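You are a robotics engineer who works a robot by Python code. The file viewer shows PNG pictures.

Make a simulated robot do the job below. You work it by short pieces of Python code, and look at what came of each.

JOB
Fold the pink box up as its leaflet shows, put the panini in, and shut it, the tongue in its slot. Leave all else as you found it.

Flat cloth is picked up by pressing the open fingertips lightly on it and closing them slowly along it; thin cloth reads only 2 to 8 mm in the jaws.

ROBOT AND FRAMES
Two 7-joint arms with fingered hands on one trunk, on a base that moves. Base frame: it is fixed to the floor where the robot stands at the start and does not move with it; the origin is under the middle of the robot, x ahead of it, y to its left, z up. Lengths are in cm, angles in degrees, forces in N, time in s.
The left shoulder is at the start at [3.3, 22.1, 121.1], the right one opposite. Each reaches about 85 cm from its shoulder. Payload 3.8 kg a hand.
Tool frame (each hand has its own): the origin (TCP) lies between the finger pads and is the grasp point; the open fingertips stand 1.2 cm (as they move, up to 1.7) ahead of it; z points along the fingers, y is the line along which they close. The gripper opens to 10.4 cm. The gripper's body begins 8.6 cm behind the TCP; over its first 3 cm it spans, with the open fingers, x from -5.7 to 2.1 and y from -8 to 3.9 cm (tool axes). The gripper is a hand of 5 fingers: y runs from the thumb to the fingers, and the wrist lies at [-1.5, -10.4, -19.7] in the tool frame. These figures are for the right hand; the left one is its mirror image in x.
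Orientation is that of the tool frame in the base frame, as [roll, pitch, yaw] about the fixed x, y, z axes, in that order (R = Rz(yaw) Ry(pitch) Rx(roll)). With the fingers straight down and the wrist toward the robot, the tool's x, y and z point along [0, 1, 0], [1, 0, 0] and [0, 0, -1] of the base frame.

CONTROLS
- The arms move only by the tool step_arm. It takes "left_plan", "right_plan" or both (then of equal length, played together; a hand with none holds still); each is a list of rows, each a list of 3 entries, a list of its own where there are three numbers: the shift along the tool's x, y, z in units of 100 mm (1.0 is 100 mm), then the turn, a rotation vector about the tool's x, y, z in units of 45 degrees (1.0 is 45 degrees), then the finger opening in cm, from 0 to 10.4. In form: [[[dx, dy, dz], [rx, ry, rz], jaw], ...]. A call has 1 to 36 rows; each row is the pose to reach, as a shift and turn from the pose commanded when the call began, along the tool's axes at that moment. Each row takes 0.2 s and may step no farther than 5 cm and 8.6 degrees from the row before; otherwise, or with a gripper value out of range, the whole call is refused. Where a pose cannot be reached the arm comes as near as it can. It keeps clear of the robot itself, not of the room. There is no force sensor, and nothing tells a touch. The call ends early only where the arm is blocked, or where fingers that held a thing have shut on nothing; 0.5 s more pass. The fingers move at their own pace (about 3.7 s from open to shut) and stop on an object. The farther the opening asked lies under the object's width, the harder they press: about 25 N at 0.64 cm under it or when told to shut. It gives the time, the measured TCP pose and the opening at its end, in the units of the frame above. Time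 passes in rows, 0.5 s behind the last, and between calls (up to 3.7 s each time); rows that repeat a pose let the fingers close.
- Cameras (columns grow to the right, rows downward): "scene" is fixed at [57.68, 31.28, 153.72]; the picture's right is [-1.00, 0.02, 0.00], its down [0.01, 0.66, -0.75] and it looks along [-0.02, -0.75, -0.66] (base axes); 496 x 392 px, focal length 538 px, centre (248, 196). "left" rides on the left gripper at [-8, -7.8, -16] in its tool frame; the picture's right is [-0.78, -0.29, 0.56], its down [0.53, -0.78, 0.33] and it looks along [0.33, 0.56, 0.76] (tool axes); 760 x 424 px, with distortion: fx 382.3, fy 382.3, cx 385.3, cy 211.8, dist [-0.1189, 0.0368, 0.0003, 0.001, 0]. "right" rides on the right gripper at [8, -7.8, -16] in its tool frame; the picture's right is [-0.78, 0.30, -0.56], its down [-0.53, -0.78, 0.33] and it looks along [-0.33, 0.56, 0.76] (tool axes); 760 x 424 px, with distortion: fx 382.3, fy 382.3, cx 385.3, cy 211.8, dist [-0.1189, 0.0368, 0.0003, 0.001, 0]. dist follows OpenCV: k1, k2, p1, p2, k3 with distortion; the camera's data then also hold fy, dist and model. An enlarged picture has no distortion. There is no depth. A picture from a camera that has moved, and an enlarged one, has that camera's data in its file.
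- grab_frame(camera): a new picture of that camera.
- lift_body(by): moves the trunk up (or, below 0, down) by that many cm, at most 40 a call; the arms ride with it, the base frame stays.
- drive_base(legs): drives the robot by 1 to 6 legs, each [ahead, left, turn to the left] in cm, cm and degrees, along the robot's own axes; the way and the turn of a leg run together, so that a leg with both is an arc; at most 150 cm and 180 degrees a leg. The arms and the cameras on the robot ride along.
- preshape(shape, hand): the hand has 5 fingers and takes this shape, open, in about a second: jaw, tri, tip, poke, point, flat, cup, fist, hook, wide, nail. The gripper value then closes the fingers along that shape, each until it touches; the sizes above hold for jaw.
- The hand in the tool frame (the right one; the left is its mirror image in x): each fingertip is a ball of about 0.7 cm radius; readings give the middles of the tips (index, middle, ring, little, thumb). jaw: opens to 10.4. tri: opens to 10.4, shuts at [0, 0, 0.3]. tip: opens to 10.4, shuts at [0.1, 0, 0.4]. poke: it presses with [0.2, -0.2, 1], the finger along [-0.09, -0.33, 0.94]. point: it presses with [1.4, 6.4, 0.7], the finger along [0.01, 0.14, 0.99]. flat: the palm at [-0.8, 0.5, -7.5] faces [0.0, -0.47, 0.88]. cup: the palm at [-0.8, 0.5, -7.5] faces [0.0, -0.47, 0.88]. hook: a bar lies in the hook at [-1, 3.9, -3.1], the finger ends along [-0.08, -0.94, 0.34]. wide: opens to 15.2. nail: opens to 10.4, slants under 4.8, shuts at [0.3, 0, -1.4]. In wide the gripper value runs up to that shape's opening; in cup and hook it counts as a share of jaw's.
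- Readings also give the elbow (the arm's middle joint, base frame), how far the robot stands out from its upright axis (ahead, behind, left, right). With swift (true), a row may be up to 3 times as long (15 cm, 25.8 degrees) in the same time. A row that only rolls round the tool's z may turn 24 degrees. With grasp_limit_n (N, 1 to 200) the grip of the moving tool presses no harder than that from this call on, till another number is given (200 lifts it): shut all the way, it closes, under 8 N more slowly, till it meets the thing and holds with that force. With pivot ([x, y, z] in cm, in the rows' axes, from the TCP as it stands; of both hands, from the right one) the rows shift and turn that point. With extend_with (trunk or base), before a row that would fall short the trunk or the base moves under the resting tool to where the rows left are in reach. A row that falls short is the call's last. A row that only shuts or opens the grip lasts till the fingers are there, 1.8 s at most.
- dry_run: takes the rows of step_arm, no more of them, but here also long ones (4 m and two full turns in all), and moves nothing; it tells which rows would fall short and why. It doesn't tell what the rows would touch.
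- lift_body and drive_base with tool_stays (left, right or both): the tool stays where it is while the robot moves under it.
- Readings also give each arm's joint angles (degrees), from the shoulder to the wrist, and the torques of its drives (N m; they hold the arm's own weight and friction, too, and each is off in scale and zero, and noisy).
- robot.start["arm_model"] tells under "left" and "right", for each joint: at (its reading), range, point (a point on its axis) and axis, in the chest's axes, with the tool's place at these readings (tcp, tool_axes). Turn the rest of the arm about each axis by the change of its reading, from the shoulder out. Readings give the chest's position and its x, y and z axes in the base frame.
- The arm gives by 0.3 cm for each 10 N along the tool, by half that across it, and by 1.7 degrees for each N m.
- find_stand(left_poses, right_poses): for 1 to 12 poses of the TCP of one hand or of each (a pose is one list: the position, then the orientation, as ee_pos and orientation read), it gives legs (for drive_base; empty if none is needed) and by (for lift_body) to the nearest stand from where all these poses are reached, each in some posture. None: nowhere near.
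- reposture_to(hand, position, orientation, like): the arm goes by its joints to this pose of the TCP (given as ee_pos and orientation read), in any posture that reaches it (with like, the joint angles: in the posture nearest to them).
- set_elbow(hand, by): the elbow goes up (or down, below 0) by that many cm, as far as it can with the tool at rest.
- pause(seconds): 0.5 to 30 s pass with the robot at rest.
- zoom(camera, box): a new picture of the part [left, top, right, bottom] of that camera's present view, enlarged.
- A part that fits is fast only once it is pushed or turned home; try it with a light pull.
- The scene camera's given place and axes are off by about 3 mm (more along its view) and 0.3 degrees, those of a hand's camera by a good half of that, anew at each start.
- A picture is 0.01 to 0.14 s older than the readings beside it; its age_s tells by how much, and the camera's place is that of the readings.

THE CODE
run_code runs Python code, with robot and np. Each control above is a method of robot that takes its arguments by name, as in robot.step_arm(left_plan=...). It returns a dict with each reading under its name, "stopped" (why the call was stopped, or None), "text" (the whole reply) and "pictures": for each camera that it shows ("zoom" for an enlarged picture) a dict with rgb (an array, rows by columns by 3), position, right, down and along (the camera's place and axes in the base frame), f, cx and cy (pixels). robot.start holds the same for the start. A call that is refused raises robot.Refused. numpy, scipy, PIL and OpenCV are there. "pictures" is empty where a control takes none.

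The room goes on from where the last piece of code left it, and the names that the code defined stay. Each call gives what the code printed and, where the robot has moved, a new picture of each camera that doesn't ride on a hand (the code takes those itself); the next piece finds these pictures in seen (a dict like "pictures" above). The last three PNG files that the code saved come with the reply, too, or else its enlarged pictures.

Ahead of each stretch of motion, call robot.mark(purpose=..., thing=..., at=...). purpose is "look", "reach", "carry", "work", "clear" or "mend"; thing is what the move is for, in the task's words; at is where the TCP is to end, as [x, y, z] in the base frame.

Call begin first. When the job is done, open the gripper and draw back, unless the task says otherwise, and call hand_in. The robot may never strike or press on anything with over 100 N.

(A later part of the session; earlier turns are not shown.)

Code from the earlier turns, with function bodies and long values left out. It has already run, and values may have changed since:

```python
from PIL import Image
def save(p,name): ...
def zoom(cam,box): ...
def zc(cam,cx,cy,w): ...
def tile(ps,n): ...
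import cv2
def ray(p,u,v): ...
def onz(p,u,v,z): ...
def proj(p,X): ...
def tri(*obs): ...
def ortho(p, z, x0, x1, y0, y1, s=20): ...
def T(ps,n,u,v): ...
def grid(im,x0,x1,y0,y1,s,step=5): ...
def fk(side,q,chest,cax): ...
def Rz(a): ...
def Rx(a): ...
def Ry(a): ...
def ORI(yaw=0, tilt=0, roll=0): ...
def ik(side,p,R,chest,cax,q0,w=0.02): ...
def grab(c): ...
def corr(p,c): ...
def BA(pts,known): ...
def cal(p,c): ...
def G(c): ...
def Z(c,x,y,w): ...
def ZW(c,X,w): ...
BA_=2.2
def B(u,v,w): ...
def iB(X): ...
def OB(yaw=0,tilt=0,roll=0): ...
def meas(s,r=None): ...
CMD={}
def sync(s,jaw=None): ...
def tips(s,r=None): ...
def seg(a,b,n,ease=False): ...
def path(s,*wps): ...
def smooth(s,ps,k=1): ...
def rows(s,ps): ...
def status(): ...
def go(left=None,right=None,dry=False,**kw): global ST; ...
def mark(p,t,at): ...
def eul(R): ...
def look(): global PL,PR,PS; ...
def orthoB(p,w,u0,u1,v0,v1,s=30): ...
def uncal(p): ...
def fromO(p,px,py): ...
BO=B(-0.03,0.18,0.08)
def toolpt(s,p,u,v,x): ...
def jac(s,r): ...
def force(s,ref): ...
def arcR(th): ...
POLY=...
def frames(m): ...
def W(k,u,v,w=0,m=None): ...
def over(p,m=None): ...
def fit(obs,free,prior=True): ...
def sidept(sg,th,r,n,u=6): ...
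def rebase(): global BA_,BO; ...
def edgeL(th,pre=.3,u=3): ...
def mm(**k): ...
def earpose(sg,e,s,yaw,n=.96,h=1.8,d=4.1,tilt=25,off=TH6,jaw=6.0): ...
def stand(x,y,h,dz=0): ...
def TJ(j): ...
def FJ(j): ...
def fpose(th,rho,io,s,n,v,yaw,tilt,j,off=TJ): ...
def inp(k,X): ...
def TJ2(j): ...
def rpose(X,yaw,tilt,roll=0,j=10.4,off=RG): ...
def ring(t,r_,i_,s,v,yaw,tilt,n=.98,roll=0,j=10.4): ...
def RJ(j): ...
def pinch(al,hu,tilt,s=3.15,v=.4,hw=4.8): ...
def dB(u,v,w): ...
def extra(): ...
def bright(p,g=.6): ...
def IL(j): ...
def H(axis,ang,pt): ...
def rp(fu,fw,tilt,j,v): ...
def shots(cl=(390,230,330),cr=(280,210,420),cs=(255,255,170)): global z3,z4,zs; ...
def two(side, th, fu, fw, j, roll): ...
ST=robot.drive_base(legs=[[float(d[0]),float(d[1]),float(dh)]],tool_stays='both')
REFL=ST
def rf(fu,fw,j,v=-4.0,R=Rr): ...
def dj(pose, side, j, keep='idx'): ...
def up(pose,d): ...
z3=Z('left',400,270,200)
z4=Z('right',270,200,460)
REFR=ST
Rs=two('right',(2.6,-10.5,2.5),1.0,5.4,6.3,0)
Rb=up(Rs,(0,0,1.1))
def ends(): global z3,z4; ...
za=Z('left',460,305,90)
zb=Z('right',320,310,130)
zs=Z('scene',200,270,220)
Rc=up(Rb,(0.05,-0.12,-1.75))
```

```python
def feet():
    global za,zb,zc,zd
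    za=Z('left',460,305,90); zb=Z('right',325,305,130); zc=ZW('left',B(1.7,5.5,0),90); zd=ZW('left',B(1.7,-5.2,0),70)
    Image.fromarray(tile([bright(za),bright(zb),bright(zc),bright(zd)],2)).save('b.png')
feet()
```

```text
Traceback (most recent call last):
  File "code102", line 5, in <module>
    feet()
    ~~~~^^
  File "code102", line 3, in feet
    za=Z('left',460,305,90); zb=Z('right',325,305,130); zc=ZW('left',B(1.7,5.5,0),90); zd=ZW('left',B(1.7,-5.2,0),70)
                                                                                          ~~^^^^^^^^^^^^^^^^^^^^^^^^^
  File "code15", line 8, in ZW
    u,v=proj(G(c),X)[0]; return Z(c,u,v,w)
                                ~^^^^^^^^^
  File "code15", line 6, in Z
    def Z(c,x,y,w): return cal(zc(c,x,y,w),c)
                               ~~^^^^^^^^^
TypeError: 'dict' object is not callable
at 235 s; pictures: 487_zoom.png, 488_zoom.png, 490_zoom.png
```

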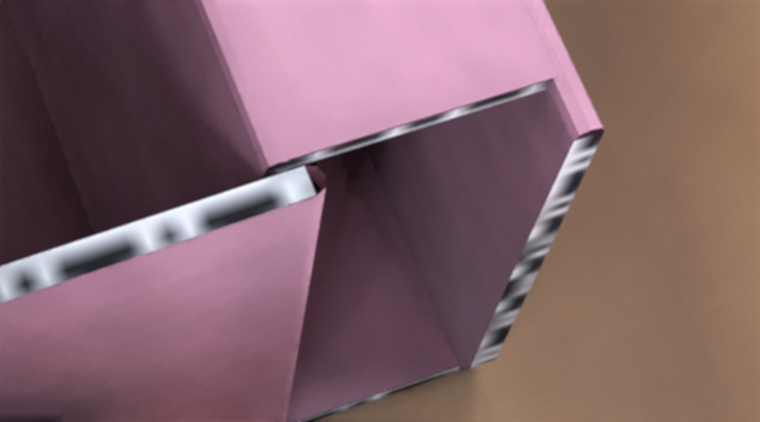

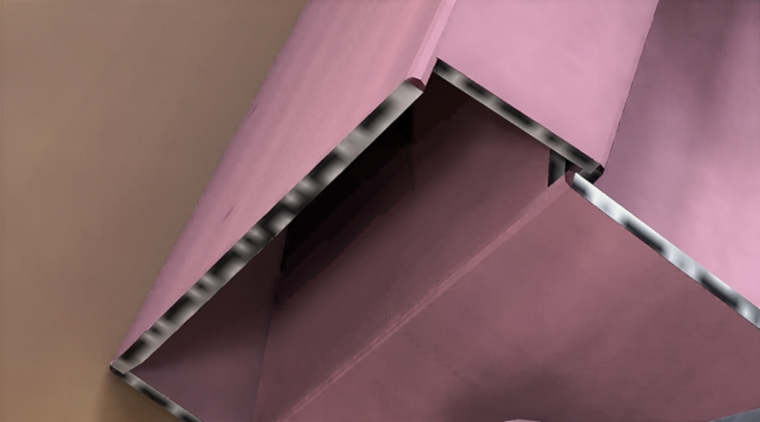

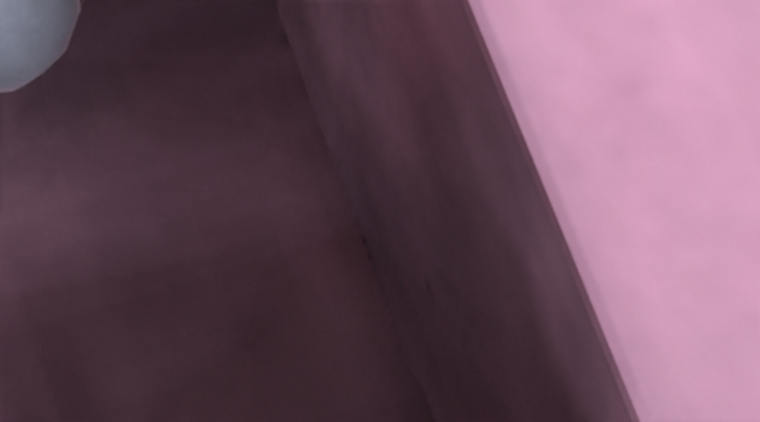

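```python
def zc(c,x,y,w):
    Wd,Hh=(496,392) if c=='scene' else (760,424); h=w*Hh/Wd
    x=min(max(x,w/2),Wd-w/2); y=min(max(y,h/2),Hh-h/2)
    return robot.zoom(camera=c,box=[int(round(a)) for a in (x-w/2,y-h/2,x+w/2,y+h/2)])['pictures']['zoom']
def feet():
    global za,zb,ze,zf
    za=Z('left',460,305,90); zb=Z('right',325,305,130); ze=ZW('left',B(1.7,5.5,0),110); zf=ZW('left',B(1.7,-5.2,0),80)
    Image.fromarray(tile([bright(za),bright(zb),bright(ze),bright(zf)],2)).save('b.png')
Lq=up(CMD['left'],(-0.5,0,0.65))
Rd=up(CMD['right'],(0,0,-0.4))
mark('work','inner wall of the pink box',Lq[0])
Lm=up(CMD['left'],(-0.05,0,0.65))
go(left=seg(CMD['left'],Lm,2)+seg(Lm,Lq,3),right=[CMD['right']]*4+seg(CMD['right'],Rd,3))
print(force('left',REFL),force('right',REFR)); extra()
feet()
```

```text
t 236.8 stopped None chest [9.15, -25.4, 121.3]
left tcp [2.65 6.86 2.6 ] err [ 0.3  -0.06  0.24] [-0.05 -0.15  0.34] jaw 5.43 idx [1.94 3.72 2.42] th [ 2.35 10.4   2.45]
   tips [[-0.65, 3.13, 0.38], [1.05, 3.41, 0.37], [2.83, 3.48, -0.05], [4.34, 3.55, -1.24], [-0.04, -3.53, 0.42]]
   q [50.5, 17.1, -36.1, 63.8, 80.3, -101.2, -45.4] tau [12.75, -1.79, 1.73, 5.13, 1.49, -0.71, -0.07] elbow [37.14, 1.96, 103.04]
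right tcp [ 2.41 -7.05  3.87] err [-0.11  0.09  0.65] [ 1.45 -0.19  0.39] jaw 5.85 idx [ 1.12 -3.13  5.36] th [  2.87 -10.19   2.15]
   tips [[0.63, 4.34, 0.27], [-1.09, 3.34, 0.43], [-2.67, 3.02, 0.01], [-4.21, 3.28, -1.19], [0.06, -3.59, 0.31]]
   q [39.6, 26.8, -32.3, 79.0, 98.1, -85.1, -78.0] tau [7.08, 1.72, 1.55, 2.05, -1.5, 0.51, -0.27] elbow [28.18, -60.4, 100.4]
[6.06 2.53 1.67] [-1.9  -3.63 14.8 ]
{} []
at 237 s; pictures: scene, b.png
```

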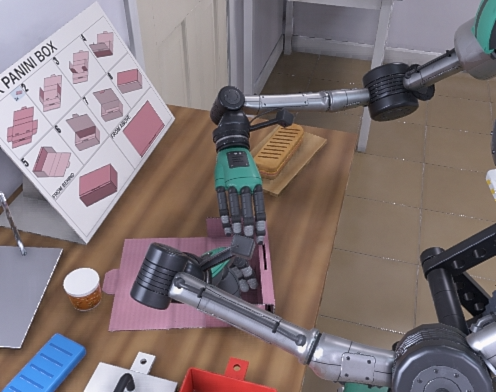

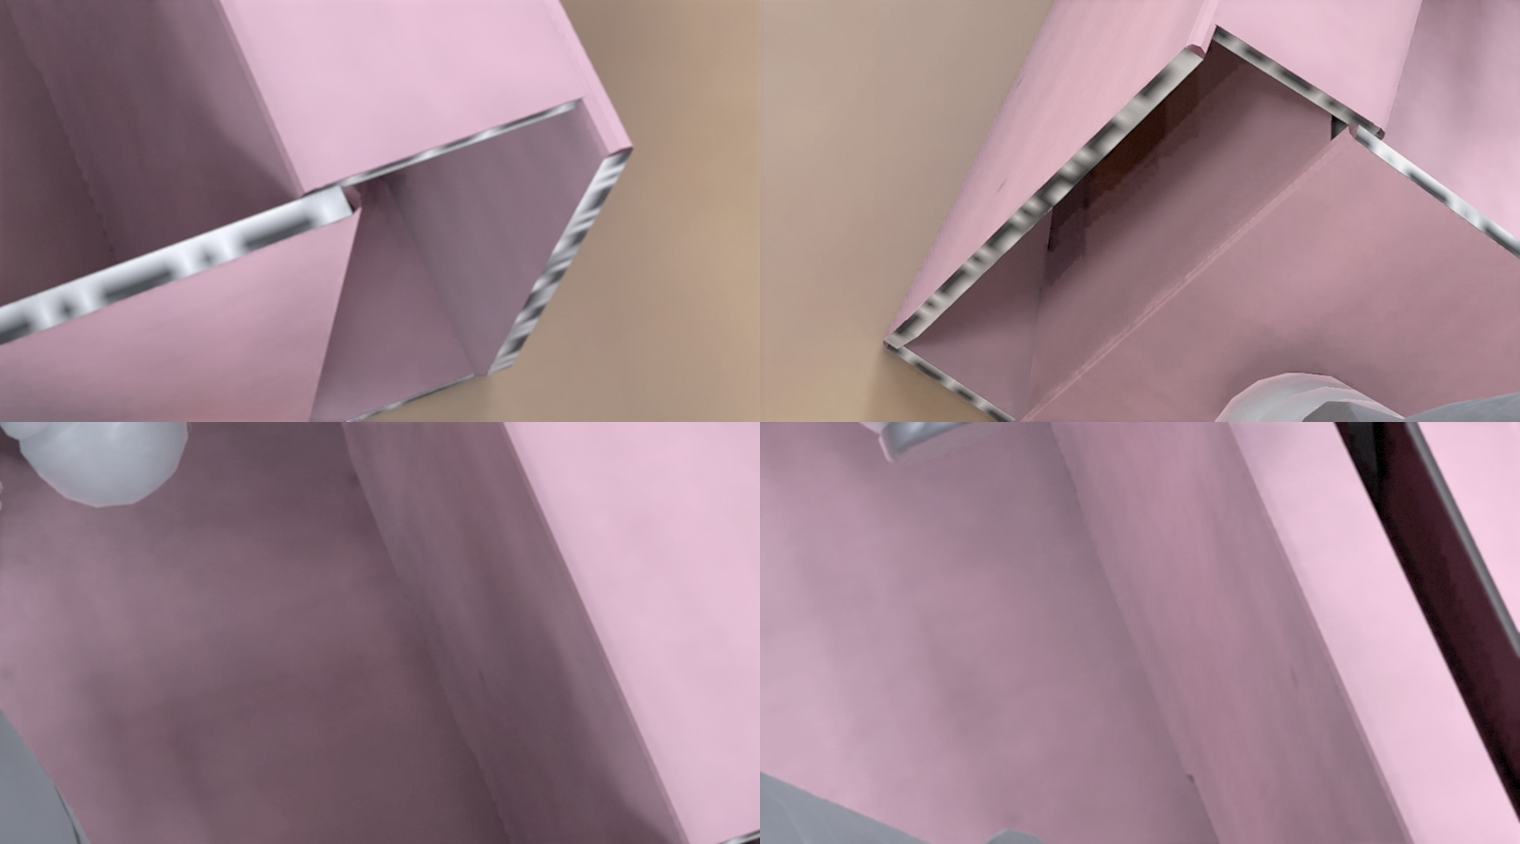

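```python
def rot_about(pose,pt,Rr,d=(0,0,0)):
    p,R,j=pose; return (pt+Rr@(p-pt)+np.array(dB(*d)),Rr@R,j)
c=CMD['left']; th=c[0]+c[1]@TJ(c[2])
L1=up(c,(0.1,-0.2,0.0))
L2=rot_about(c,th,Rz(-6),(0.4,-0.2,0.0))
R1=up(CMD['right'],(0,0,0.4)); R2=up(CMD['right'],(0,0,-0.1))
mark('work','inner wall of the pink box',L2[0])
go(left=seg(c,L1,2)+seg(L1,L2,4),right=seg(CMD['right'],R1,2)+[R1]*5+seg(R1,R2,2))
print(force('left',REFL),force('right',REFR)); extra()
feet()
```

```text
t 238.9 stopped None chest [9.16, -25.39, 121.3]
left tcp [2.91 6.89 2.5 ] err [0.52 0.17 0.14] [-0.07 -0.34  0.94] jaw 5.35 idx [1.96 3.58 2.28] th [ 2.98 10.42  2.47]
   tips [[-0.58, 3.38, 0.36], [1.05, 3.41, 0.37], [2.73, 3.4, -0.01], [4.34, 3.55, -1.24], [-0.06, -3.52, 0.3]]
   q [53.0, 15.2, -37.8, 59.6, 80.2, -103.6, -50.5] tau [12.11, -2.07, 1.89, 5.6, 1.94, -0.7, -0.12] elbow [38.1, 0.52, 104.08]
right tcp [ 2.42 -7.01  3.9 ] err [-0.1   0.13  0.78] [ 1.45 -0.19  0.39] jaw 5.99 idx [ 0.92 -3.02  5.28] th [  2.91 -10.27   2.06]
   tips [[0.83, 4.39, 0.41], [-1.08, 3.53, 0.4], [-2.67, 3.02, 0.01], [-4.21, 3.28, -1.19], [0.05, -3.75, 0.37]]
   q [39.7, 26.6, -32.3, 78.9, 98.1, -85.2, -78.0] tau [6.96, 2.45, 1.57, 2.17, -1.93, 0.98, -0.24] elbow [28.22, -60.65, 100.52]
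[7.19 3.57 1.02] [-3.84 -3.66 16.04]
{} []
at 239 s; pictures: scene, b.png
```

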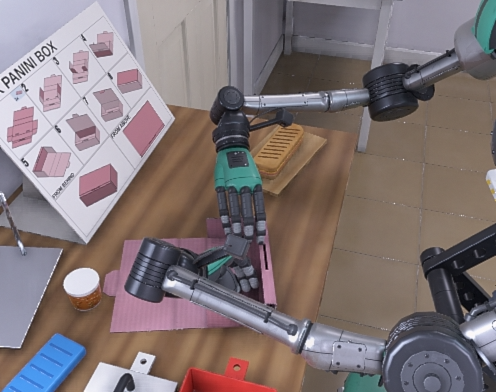

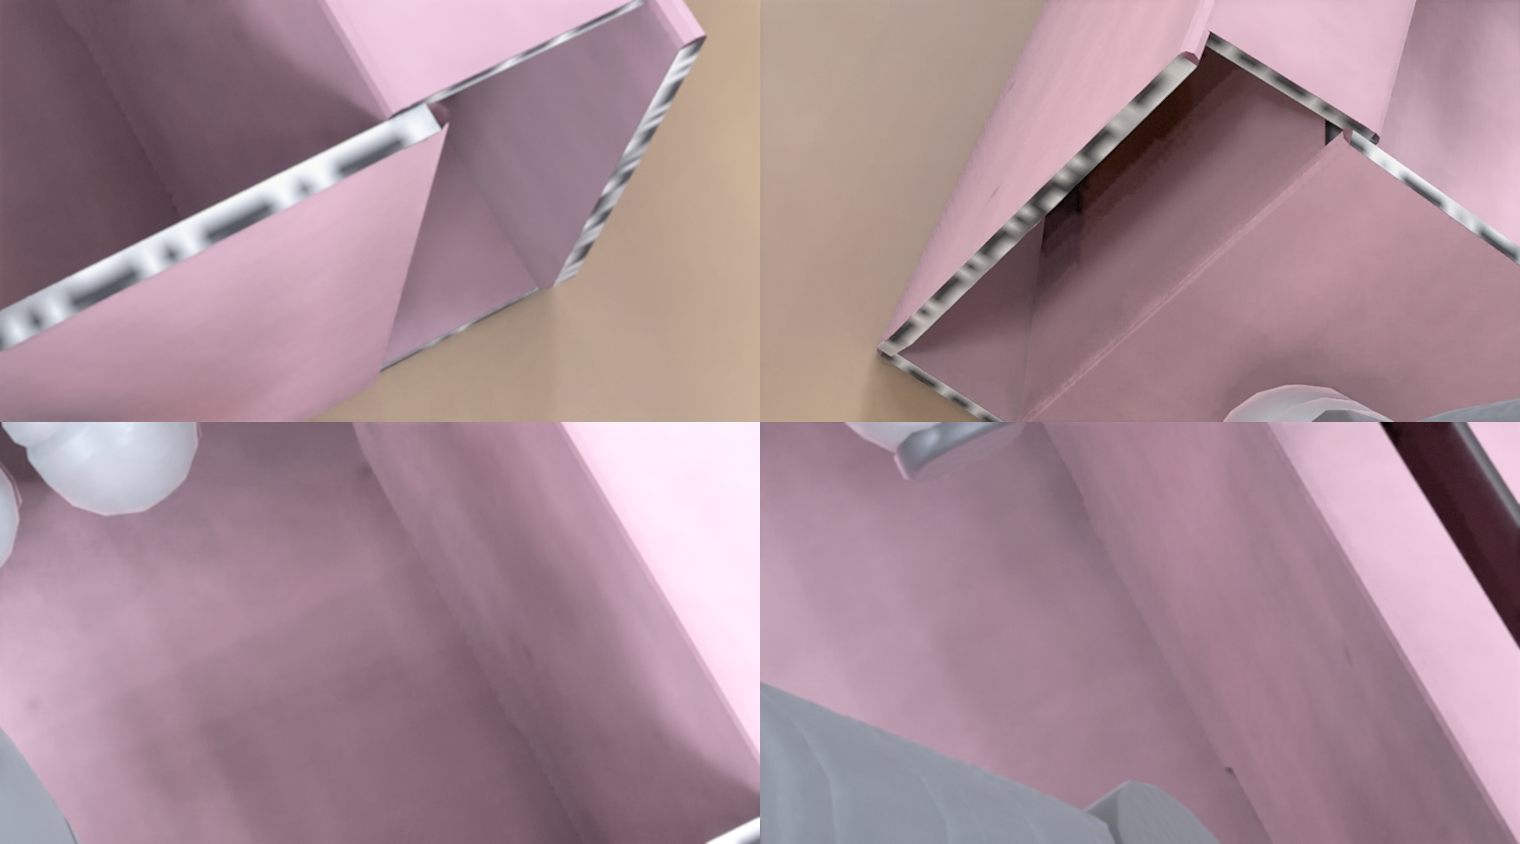

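```python
zb=Z('right',335,295,90); zb2=Z('right',350,320,300); za=Z('left',455,295,110); zs=Z('scene',200,270,220)
Image.fromarray(cv2.resize(bright(zb),None,fx=2,fy=2,interpolation=cv2.INTER_CUBIC)).save('a.png')
Image.fromarray(tile([bright(za),bright(zb2)],2)).save('b.png')
Image.fromarray(tile([zs,over(zs)],2)).save('c.png')
```

```text
at 239 s; pictures: a.png, b.png, c.png
```

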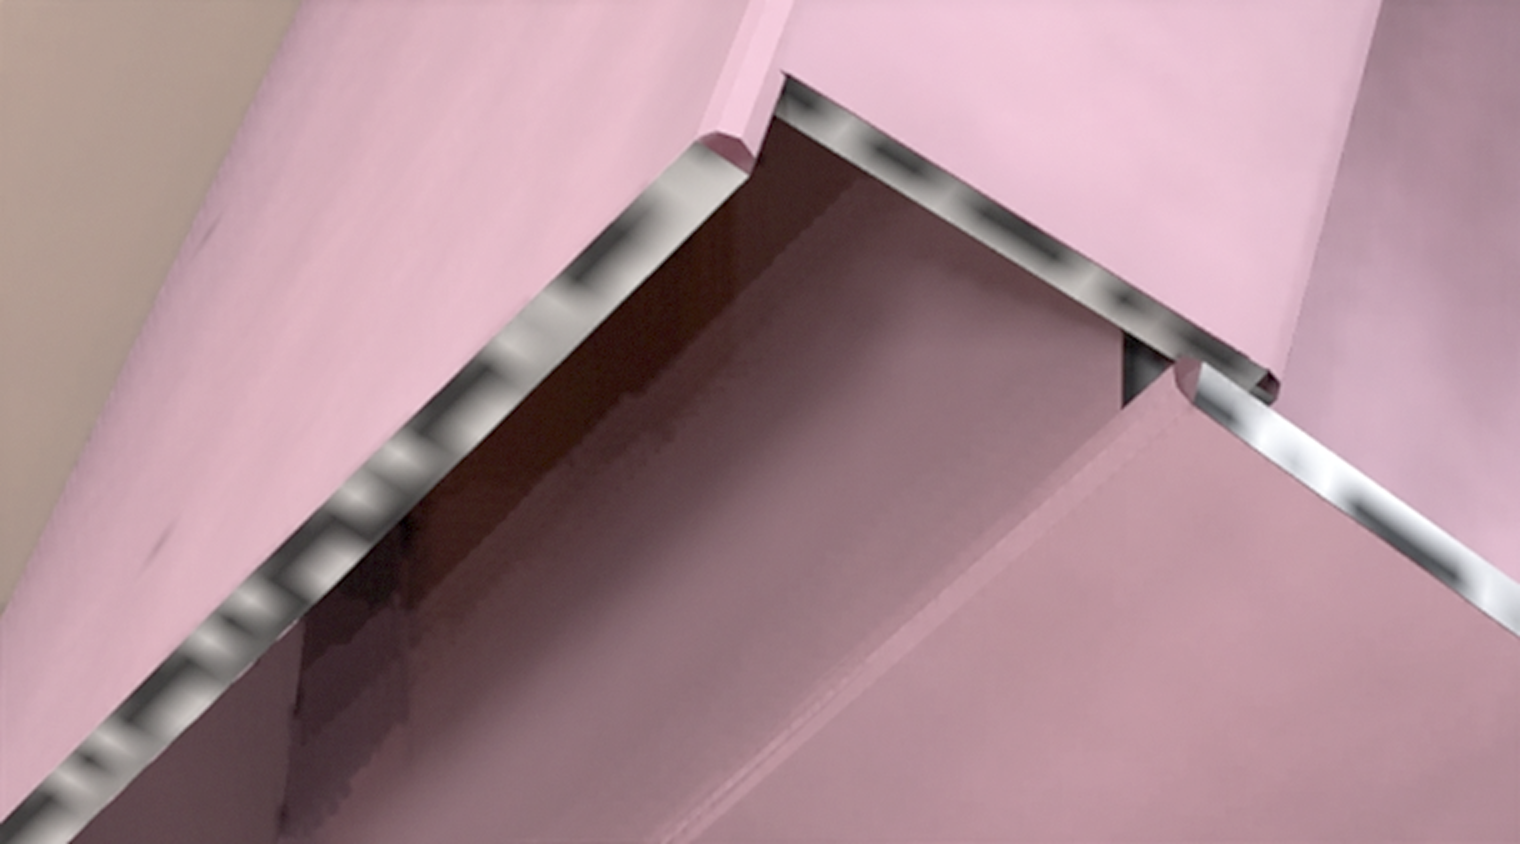

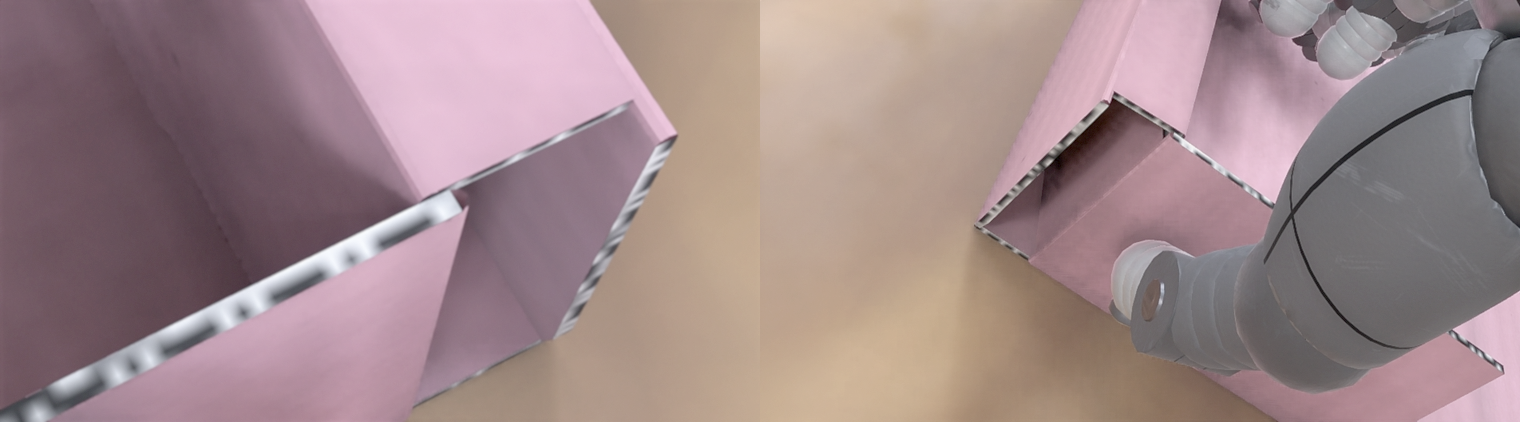

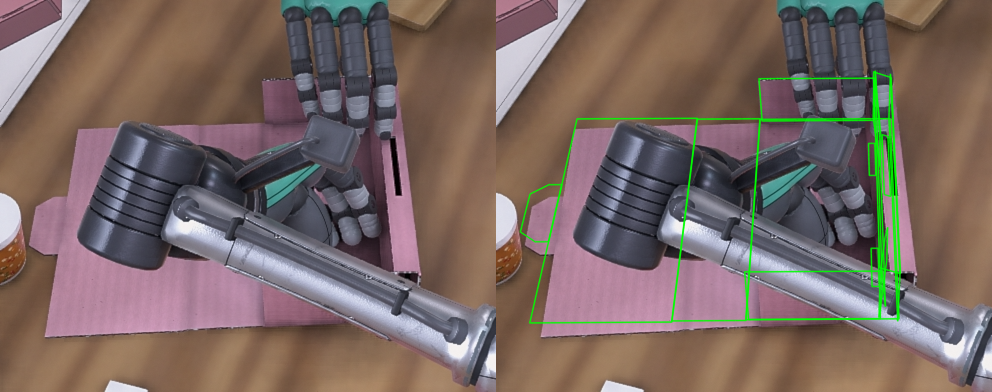

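```python
fit([('front',(0,9.72),za,(553,339)),('front',(-4.85,9.72),za,(658,145)),('sL',(1.27,14.53),za,(452,190)),
     ('front',(0,-9.72),zb2,(984-760,226)),('front',(-4.85,-9.72),zb,(374,88)),('sR',(1.27,-14.53),zb,(602,181)),('sR',(10.25,-14.53),zb2,(1503-760,366)),
     ('lid',(25.08,9.77),zs,(45,336)),('lid',(25.08,-9.77),zs,(79,129))],['du','dv','yaw','sL','sR','front'])
rebase()
def onv(p,px,v):
    o,d=ray(p,*px); a=iB(o); b=iB(o+d)-a; return a+b*(v-a[1])/b[1]
def ang(p,a,b,v):
    A=onv(p,a,v);Bq=onv(p,b,v); d=Bq-A; print(A,Bq,'len %.2f ang %.1f'%(np.linalg.norm(d),np.degrees(np.arctan2(d[2],d[0]))))
ang(zb,(392,36),(634,185),-9.43)
ang(zb,(602,181),(759,292),-9.45)
ang(zb,(35,421),(374,88),-9.72)
ang(zb2,(977-760,229),(1028-760,261),-9.7)
ang(za,(632,100),(422,200),9.43)
ang(za,(452,190),(0,410),9.45)
ang(za,(553,339),(658,145),9.72)
```

```text
{'du': -0.55, 'dv': 0.02, 'yaw': 2.67, 'sL': 91.78, 'sR': 93.36, 'front': 88.13} res [0.25 0.04 0.   0.26 0.09 0.08 0.04 0.11 0.1 ]
[ 52.8  -27.49  85.18] 1.9895920092398636
[-0.14 -9.43  4.99] [ 1.39 -9.43  5.11] len 1.54 ang 4.8
[ 1.25 -9.45  5.03] [ 2.34 -9.45  5.03] len 1.09 ang 0.2
[-0.01 -9.72  1.37] [-0.09 -9.72  4.88] len 3.52 ang 91.3
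[-0.07 -9.7   0.12] [ 1.2  -9.7   0.13] len 1.27 ang 0.4
[0.03 9.43 5.07] [1.55 9.43 5.12] len 1.53 ang 2.1
[1.35 9.45 5.1 ] [4.48 9.45 5.12] len 3.13 ang 0.3
[0.11 9.72 0.76] [-0.    9.72  4.93] len 4.17 ang 91.6
at 239 s; pictures: none, as the robot has not moved
```

```python
def onw(p,px,w):
    o,d=ray(p,*px); a=iB(o); b=iB(o+d)-a; return a+b*(w-a[2])/b[2]
for px in [(100,0),(160,125),(247,278)]: print('foot',onw(za,px,0.15))
for px in [(553,339),(541,341),(412,408),(570,331)]: print('floor',onw(za,px,0))
print('speck',onw(zf,(1230-760,770-422),0), 'kink',onw(zf,(1085-760,500-422),0), onw(ze,(530,735-422),0))
ze=ZW('left',B(1.7,5.3,0),80); zf=ZW('left',B(1.7,-5.2,0),64); zg=Z('left',400,228,100); zh=ZW('scene',B(1.5,-2,0),70)
def st(p):
    a=p['rgb'].astype(float); g=a.mean(2); lo,hi=np.percentile(g,[1,70]); return np.clip((a-lo*.8)/(hi-lo*.8)*200,0,255).astype(np.uint8)
Image.fromarray(tile([st(ze),st(zf),bright(zg)],2)).save('b.png')
Image.fromarray(tile([st(zh),over(zh)],2)).save('c.png')
print(iB(tips('left')[0]),iB(tips('right')[0]))
```

```text
foot [1.86 5.39 0.15]
foot [1.92 6.63 0.15]
foot [1.89 8.11 0.15]
floor [-0.1   9.58  0.  ]
floor [-0.    9.55  0.  ]
floor [1.19 9.57 0.  ]
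floor [-0.25  9.59  0.  ]
speck [ 1.91 -3.76  0.  ] kink [ 1.9  -6.91  0.  ] [1.81 6.73 0.  ]
[2.67 3.44 2.28] [ 1.32 -3.11  5.28]
at 239 s; pictures: b.png, c.png
```

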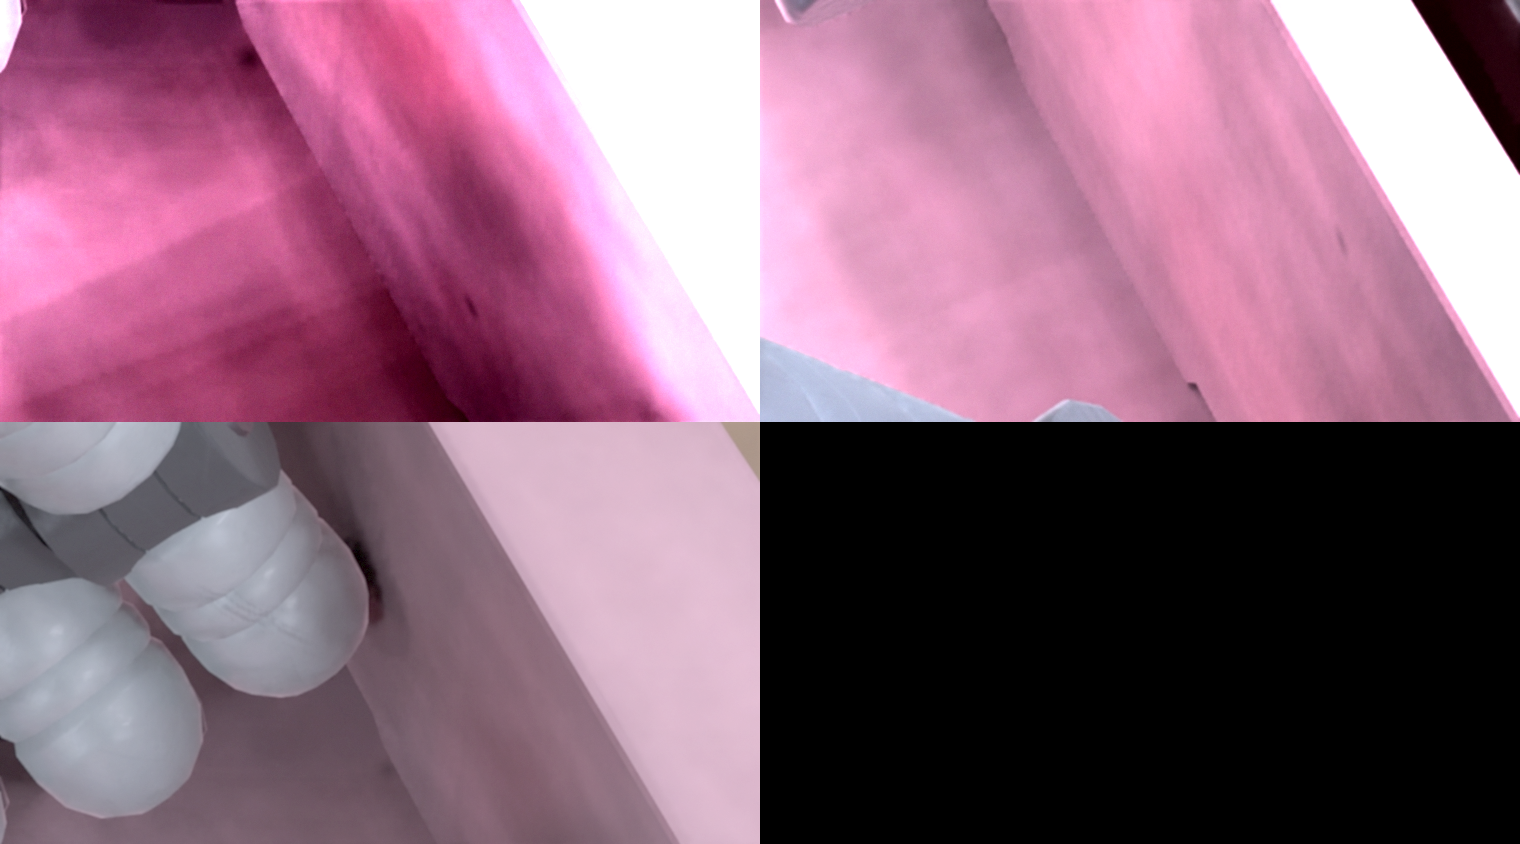

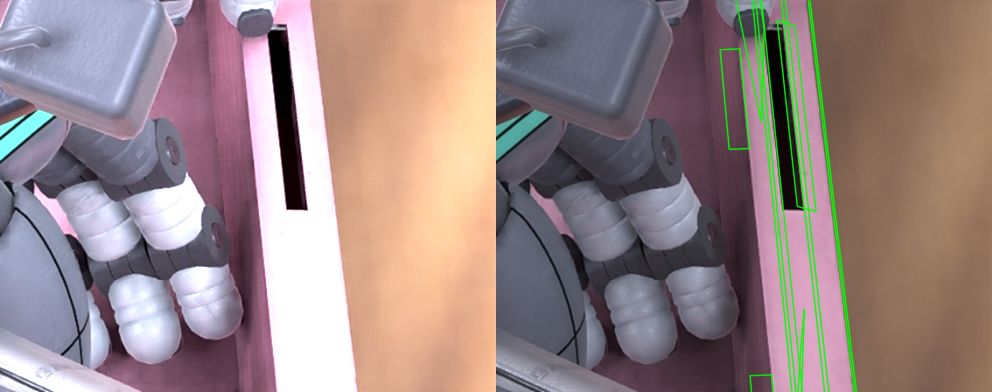

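```python
c=CMD['left']; j=5.3
RL=np.array([2.72,j/2+.76,0.0]); ML=np.array([1.08,j/2+.76,.38])
def pts(q): return [iB(q[0]+q[1]@o).round(2) for o in (IL(j),ML,RL,TJ(j))]
print(pts(c))
L1=up(c,(0.1,0,-0.85)); print(pts(L1))
ring=L1[0]+L1[1]@RL
for yaw,t,r in [(-98.4,-3.3,-30),(-98,-9,-15),(-95,-9,-15),(-98,-8,-17)]:
    R=OB(yaw,t,r); q=(ring+dB(-0.19,-0.05,0)-R@RL,R,j); print(yaw,t,r,pts(q))
```

```text
[array([2.07, 3.28, 2.16]), array([3.51, 3.12, 1.3 ]), array([5.11, 2.92, 0.81]), array([3.58, 9.99, 2.3 ])]
[array([2.17, 3.28, 1.31]), array([3.61, 3.12, 0.45]), array([ 5.21,  2.92, -0.04]), array([3.68, 9.99, 1.45])]
-98.4 -3.3 -30 [array([1.98, 3.25, 1.31]), array([3.42, 3.08, 0.45]), array([ 5.02,  2.87, -0.04]), array([3.53, 9.95, 1.46])]
-98 -9 -15 [array([1.74, 3.26, 0.47]), array([3.35, 3.1 , 0.02]), array([ 5.02,  2.87, -0.04]), array([3.27, 9.89, 1.44])]
-95 -9 -15 [array([1.72, 3.09, 0.47]), array([3.34, 3.01, 0.02]), array([ 5.02,  2.87, -0.04]), array([2.91, 9.79, 1.44])]
-98 -8 -17 [array([1.76, 3.25, 0.58]), array([3.35, 3.09, 0.08]), array([ 5.02,  2.87, -0.04]), array([3.29, 9.9 , 1.42])]
at 239 s; pictures: none, as the robot has not moved
```

```python
R=OB(-98.4,-9,-15); L2=(ring+dB(-0.19,0.0,0)-R@RL,R,j)
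cr=CMD['right']; R1=up(cr,(0,0,0.45)); R2=up(cr,(0,0,-0.15))
mark('work','inner wall of the pink box',L2[0])
go(left=seg(c,L1,2)+[L1]+seg(L1,L2,6),right=seg(cr,R1,3)+[R1]*7+seg(R1,R2,2))
print(force('left',REFL),force('right',REFR)); extra()
def feet():
    global za,zb,ze,zf
    za=ZW('left',B(1,9.5,4),110); zb=ZW('right',B(0.8,-9.5,4),110); ze=ZW('left',B(1.7,5.5,0),110); zf=ZW('left',B(1.7,-5.2,0),80)
    Image.fromarray(tile([bright(za),bright(zb),bright(ze),bright(zf)],2)).save('b.png')
feet()
```

```text
t 241.8 stopped None chest [8.92, -25.26, 121.36]
left tcp [3.22 6.55 1.93] err [0.33 0.03 0.74] [-0.94 -0.75  0.04] jaw 5.06 idx [2.21 3.82 1.31] th [ 3.76 10.26  2.14]
   tips [[-0.54, 2.9, 0.35], [1.09, 3.01, 0.31], [2.64, 3.06, -0.03], [4.27, 2.97, -1.25], [0.08, -3.74, 0.31]]
   q [47.4, 21.0, -40.0, 79.2, 72.3, -96.6, -49.1] tau [7.67, -0.96, -0.75, 2.6, 0.68, -0.25, 0.22] elbow [35.73, 3.69, 102.4]
right tcp [ 2.66 -7.25  3.82] err [-0.07  0.05  0.85] [ 1.54 -0.08  0.09] jaw 6.14 idx [ 1.59 -3.23  5.24] th [  3.06 -10.61   2.07]
   tips [[0.62, 4.34, 0.35], [-1.07, 3.83, 0.38], [-2.73, 3.85, 0.02], [-4.2, 4.07, -1.1], [-0.02, -3.8, 0.24]]
   q [39.5, 26.6, -32.3, 78.8, 98.0, -84.9, -78.1] tau [6.27, 1.5, 0.96, 2.09, -1.63, 0.22, -0.28] elbow [27.91, -60.22, 100.5]
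[ 5.32  3.16 12.54] [-0.95 -3.87 15.94]
{} []
at 242 s; pictures: scene, b.png
```

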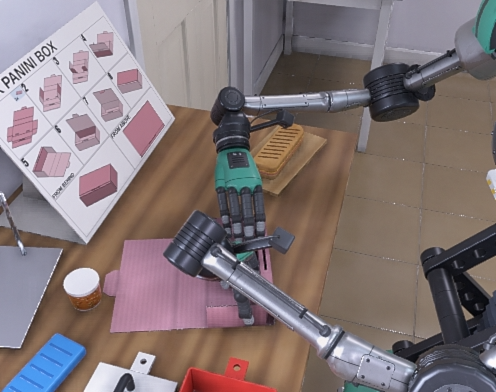

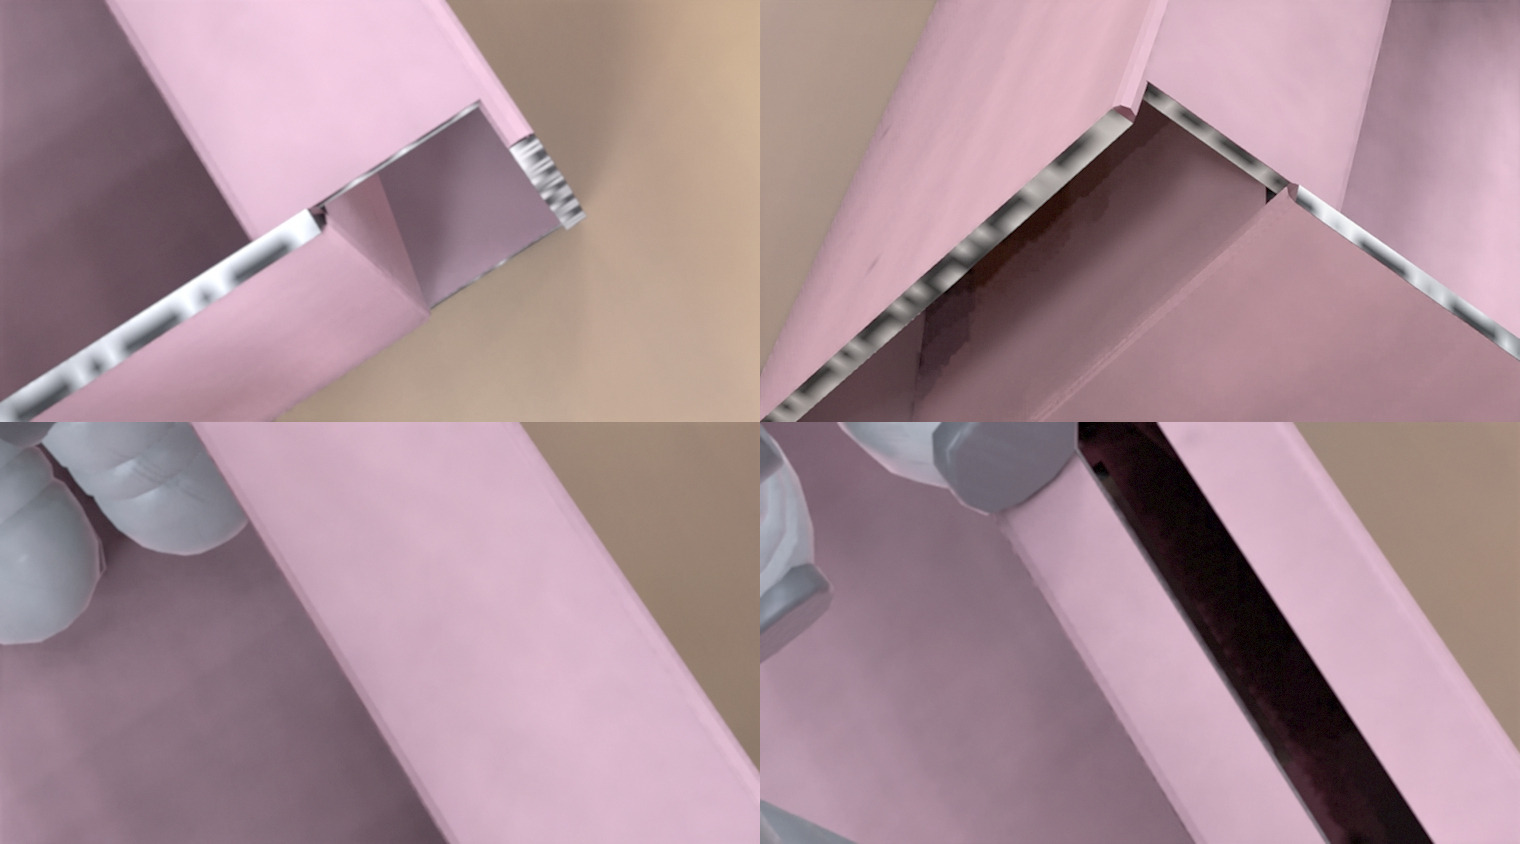

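```python
ang(zb,(1147-760,81),(1290-760,184),-9.43)
ang(zb,(1298-760,186),(759,342),-9.45)
ang(zb,(795-760,421),(1132-760,121),-9.72)
zh=ZW('scene',B(1.5,-4,1),70); zg=ZW('right',B(1.5,-4,4.8),150)
Image.fromarray(tile([bright(zh),over(zh)],2)).save('c.png'); Image.fromarray(bright(zg)).save('a.png')
print(ST['text'])
```

```text
[ 0.2  -9.43  4.85] [ 1.4  -9.43  4.84] len 1.20 ang -0.7
[ 1.44 -9.45  4.88] [ 3.35 -9.45  4.88] len 1.91 ang -0.0
[ 0.19 -9.72  0.67] [ 0.23 -9.72  4.77] len 4.10 ang 89.4
t: 241.8
left_ee_pos: [55.79, -20.83, 87.11]
left_orientation: [-171.6, 14.0, -4.2]
left_gripper_width: 5.06
left_shape: jaw
left_fingertips: [[-0.54, 2.9, 0.35], [1.09, 3.01, 0.31], [2.64, 3.06, -0.03], [4.27, 2.97, -1.25], [0.08, -3.74, 0.31]]
left_joint angles: [47.4, 21.0, -40.0, 79.2, 72.3, -96.6, -49.1]
left_joint torques: [7.67, -0.96, -0.75, 2.6, 0.68, -0.25, 0.22]
left_elbow: [35.73, 3.69, 102.4]
right_ee_pos: [55.71, -34.64, 89.0]
right_orientation: [156.3, 0.3, -171.7]
right_gripper_width: 6.14
right_shape: jaw
right_fingertips: [[0.62, 4.34, 0.35], [-1.07, 3.83, 0.38], [-2.73, 3.85, 0.02], [-4.2, 4.07, -1.1], [-0.02, -3.8, 0.24]]
right_joint angles: [39.5, 26.6, -32.3, 78.8, 98.0, -84.9, -78.1]
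right_joint torques: [6.27, 1.5, 0.96, 2.09, -1.63, 0.22, -0.28]
right_elbow: [27.91, -60.22, 100.5]
left joints allow a turn about the tool's z of: [60.0, -120.0]
right joints allow a turn about the tool's z of: [160.0, -110.0]
trunk travel left (down, up): [-28.5, 17.1]
robot x, y, heading: [9.68, -25.41, -4.0]
stands out: [58.0, 38.1, 38.6, 41.4]
chest position: [8.92, -25.26, 121.36]
chest axes: [[0.9947, -0.0681, -0.0769], [0.0683, 0.9977, 0.0], [0.0768, -0.0053, 0.997]]
at 242 s; pictures: c.png, a.png
```

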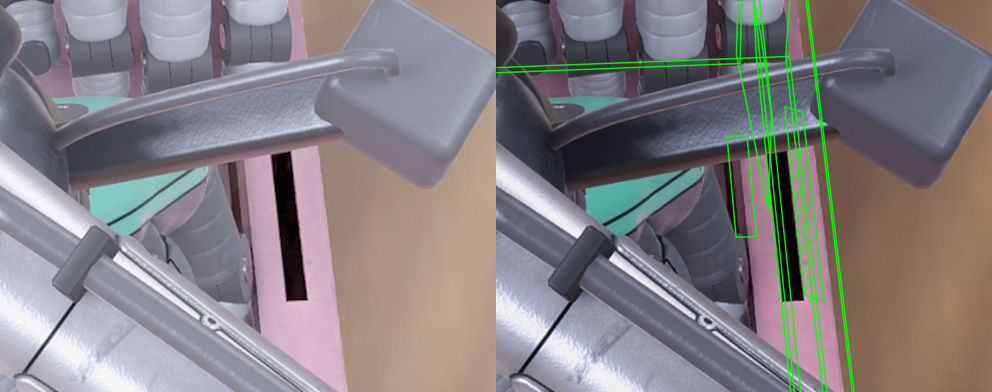

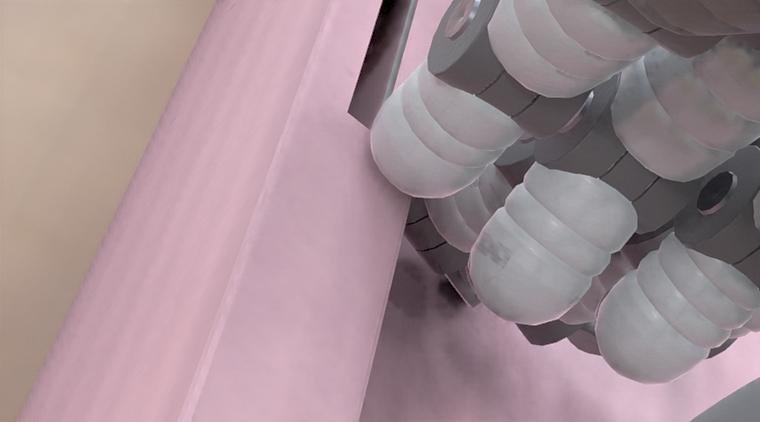

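```python
cr=CMD['right']; R1=up(cr,(0,0,-0.45)); R2=up(cr,(0,0,1.5))
mark('work','rim of the pink box',R1[0])
go(right=seg(cr,R1,2)+[R1])
print(force('right',REFR)); zb1=ZW('right',B(0.8,-9.5,4),110)
mark('clear','rim of the pink box',R2[0])
go(right=seg(R1,R2,5))
print(force('left',REFL),force('right',REFR)); extra()
zb=ZW('right',B(0.8,-9.5,4),110); zg=ZW('right',B(1.5,-4,4.8),150); za=ZW('left',B(1,9.5,4),110)
Image.fromarray(tile([bright(zb1),bright(zb),bright(zg),bright(za)],2)).save('b.png')
```

```text
t 242.9 stopped None chest [8.91, -25.3, 121.37]
left tcp [3.24 6.39 2.  ] err [ 0.35 -0.13  0.81] [-0.94 -0.75  0.14] jaw 5.39 idx [2.18 3.49 1.3 ] th [ 3.85 10.26  2.27]
   tips [[-0.55, 3.09, 0.41], [1.14, 3.09, 0.28], [2.68, 3.01, -0.02], [4.27, 2.97, -1.25], [0.13, -3.92, 0.26]]
   q [47.4, 20.9, -40.0, 79.1, 72.2, -96.5, -49.0] tau [7.39, 0.28, -0.35, 2.38, 0.5, -0.69, 0.14] elbow [35.73, 3.69, 102.4]
right tcp [ 2.69 -7.25  3.81] err [-0.04  0.05  1.29] [ 2.46 -0.15 -0.1 ] jaw 6.56 idx [ 1.6  -3.25  5.22] th [  3.12 -10.75   1.86]
   tips [[0.65, 4.31, 0.42], [-1.07, 3.83, 0.38], [-2.76, 3.94, 0.0], [-4.2, 4.07, -1.1], [-0.04, -4.02, 0.31]]
   q [39.1, 26.5, -31.9, 78.5, 98.5, -84.8, -78.6] tau [2.46, 2.52, -2.03, 0.36, -3.25, -0.69, -0.37] elbow [27.77, -60.4, 100.43]
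[ 1.5  -3.22 24.56]
t 244.4 stopped None chest [8.95, -25.35, 121.34]
left tcp [3.19 6.34 1.99] err [ 0.31 -0.18  0.8 ] [-1.04 -0.74 -0.04] jaw 5.35 idx [2.17 3.31 1.2 ] th [ 3.71 10.05  2.29]
   tips [[-0.48, 3.23, 0.47], [1.1, 3.24, 0.28], [2.68, 3.01, -0.02], [4.27, 2.97, -1.25], [0.03, -3.75, 0.23]]
   q [47.3, 20.9, -40.0, 79.3, 72.3, -96.5, -48.9] tau [8.25, 1.74, 0.79, 2.31, 0.03, -0.46, 0.04] elbow [35.73, 3.69, 102.4]
right tcp [ 2.53 -7.05  4.66] err [-0.21  0.24  0.19] [ 0.45 -0.24 -0.01] jaw 5.82 idx [ 1.65 -4.27  5.47] th [  2.97 -10.62   2.83]
   tips [[0.57, 2.96, 0.35], [-1.07, 3.83, 0.38], [-2.76, 3.94, 0.0], [-4.2, 4.07, -1.1], [-0.04, -4.02, 0.31]]
   q [39.8, 27.0, -32.4, 80.9, 97.1, -84.9, -75.6] tau [11.61, 3.02, 4.8, 3.67, -0.05, 0.0, -0.16] elbow [28.35, -60.67, 100.58]
[ 2.81 -0.65 11.2 ] [-0.04  1.71  3.87]
{} []
at 244 s; pictures: scene, b.png
```

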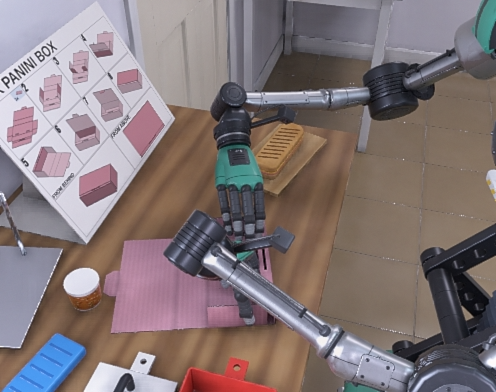

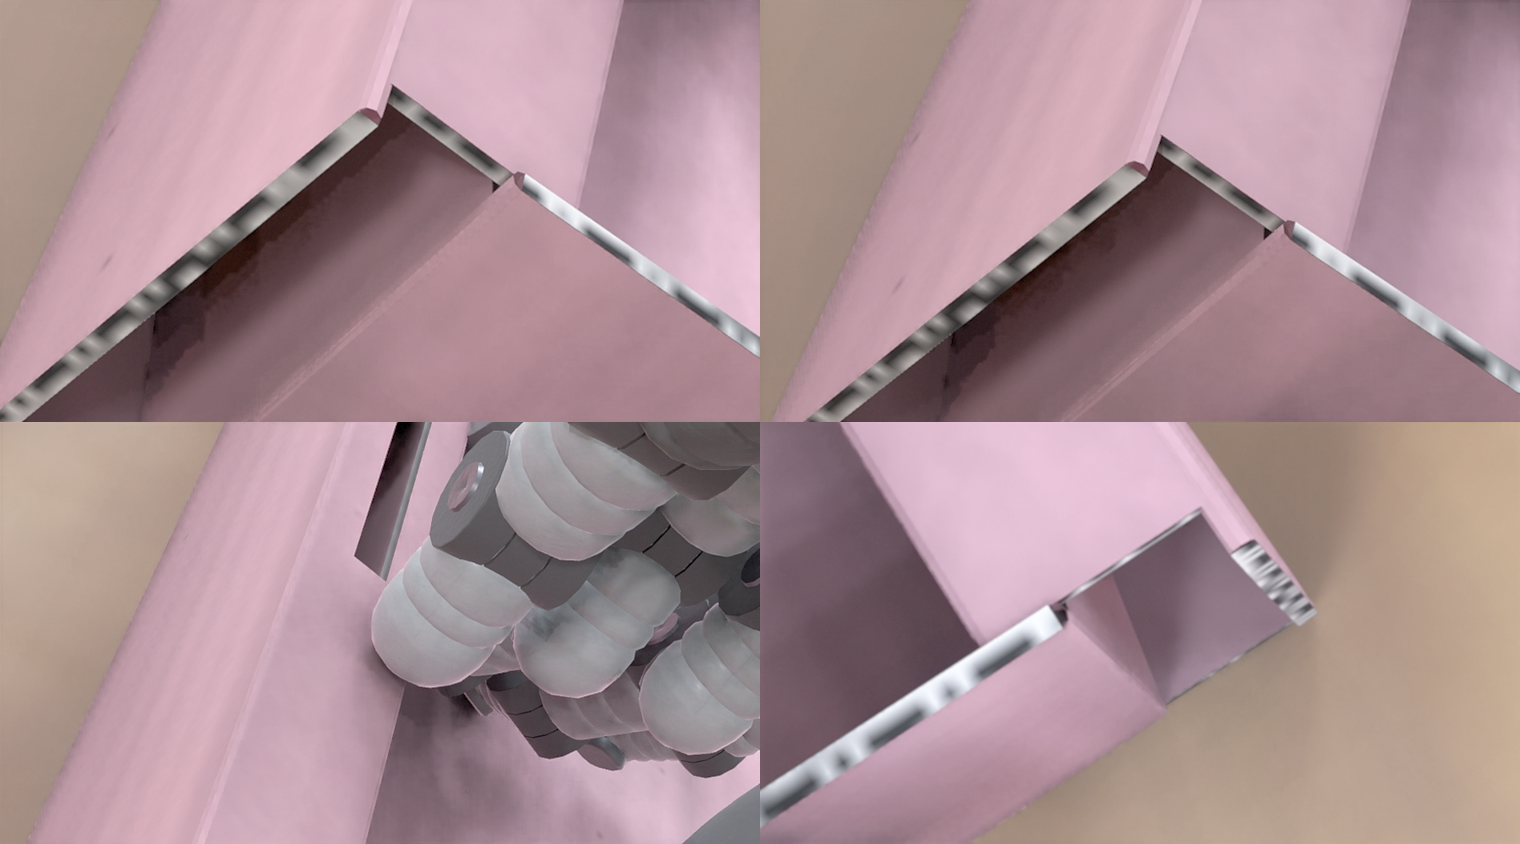

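```python
c=CMD['left']; cr=CMD['right']
R1=up(cr,(0,0,0.7)); R2=up(cr,(0,-0.9,0.9))
L1=up(c,(0.2,0,1.0)); L2=up(c,(0.9,0.9,1.2))
mark('clear','pink box',L2[0])
go(left=[c]*2+seg(c,L1,2)+seg(L1,L2,3),right=seg(cr,R1,3)+seg(R1,R2,4))
print(force('left',REFL),force('right',REFR)); extra()
zb=ZW('right',B(0.8,-9.5,4),130); zg=ZW('right',B(1.5,-4,4.8),250); za=ZW('left',B(1,9.5,4),130); ze=ZW('left',B(1,3,4),300)
Image.fromarray(tile([bright(za),bright(zb),bright(ze),bright(zg)],2)).save('b.png')
```

```text
t 246.8 stopped None chest [9.01, -25.38, 121.42]
left tcp [3.91 7.5  2.54] err [0.11 0.07 0.15] [-0.01 -0.01  0.01] jaw 5.2 idx [2.84 4.39 1.74] th [ 4.31 10.83  2.85]
   tips [[-0.51, 3.31, 0.43], [1.08, 3.32, 0.27], [2.65, 3.41, -0.07], [4.21, 3.65, -1.21], [-0.03, -3.36, 0.23]]
   q [48.6, 21.3, -39.7, 78.1, 72.9, -98.3, -49.1] tau [14.07, 0.83, 5.35, 5.41, 0.94, 0.29, -0.02] elbow [36.12, 3.64, 102.7]
right tcp [ 2.82 -8.11  5.22] err [ 0.09  0.1  -0.15] [ 0.02 -0.1  -0.01] jaw 6.13 idx [ 1.87 -4.5   6.29] th [  3.19 -11.56   3.57]
   tips [[0.56, 3.82, 0.4], [-1.07, 3.83, 0.38], [-2.76, 3.94, 0.0], [-4.2, 4.07, -1.1], [0.01, -3.84, 0.22]]
   q [40.4, 27.9, -31.7, 81.0, 97.6, -86.2, -75.4] tau [12.54, 1.94, 5.76, 5.1, 0.94, 0.28, -0.01] elbow [28.27, -60.89, 100.88]
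[-1.19  0.35 -1.44] [ 0.39  0.02 -0.28]
{} []
at 247 s; pictures: scene, b.png
```

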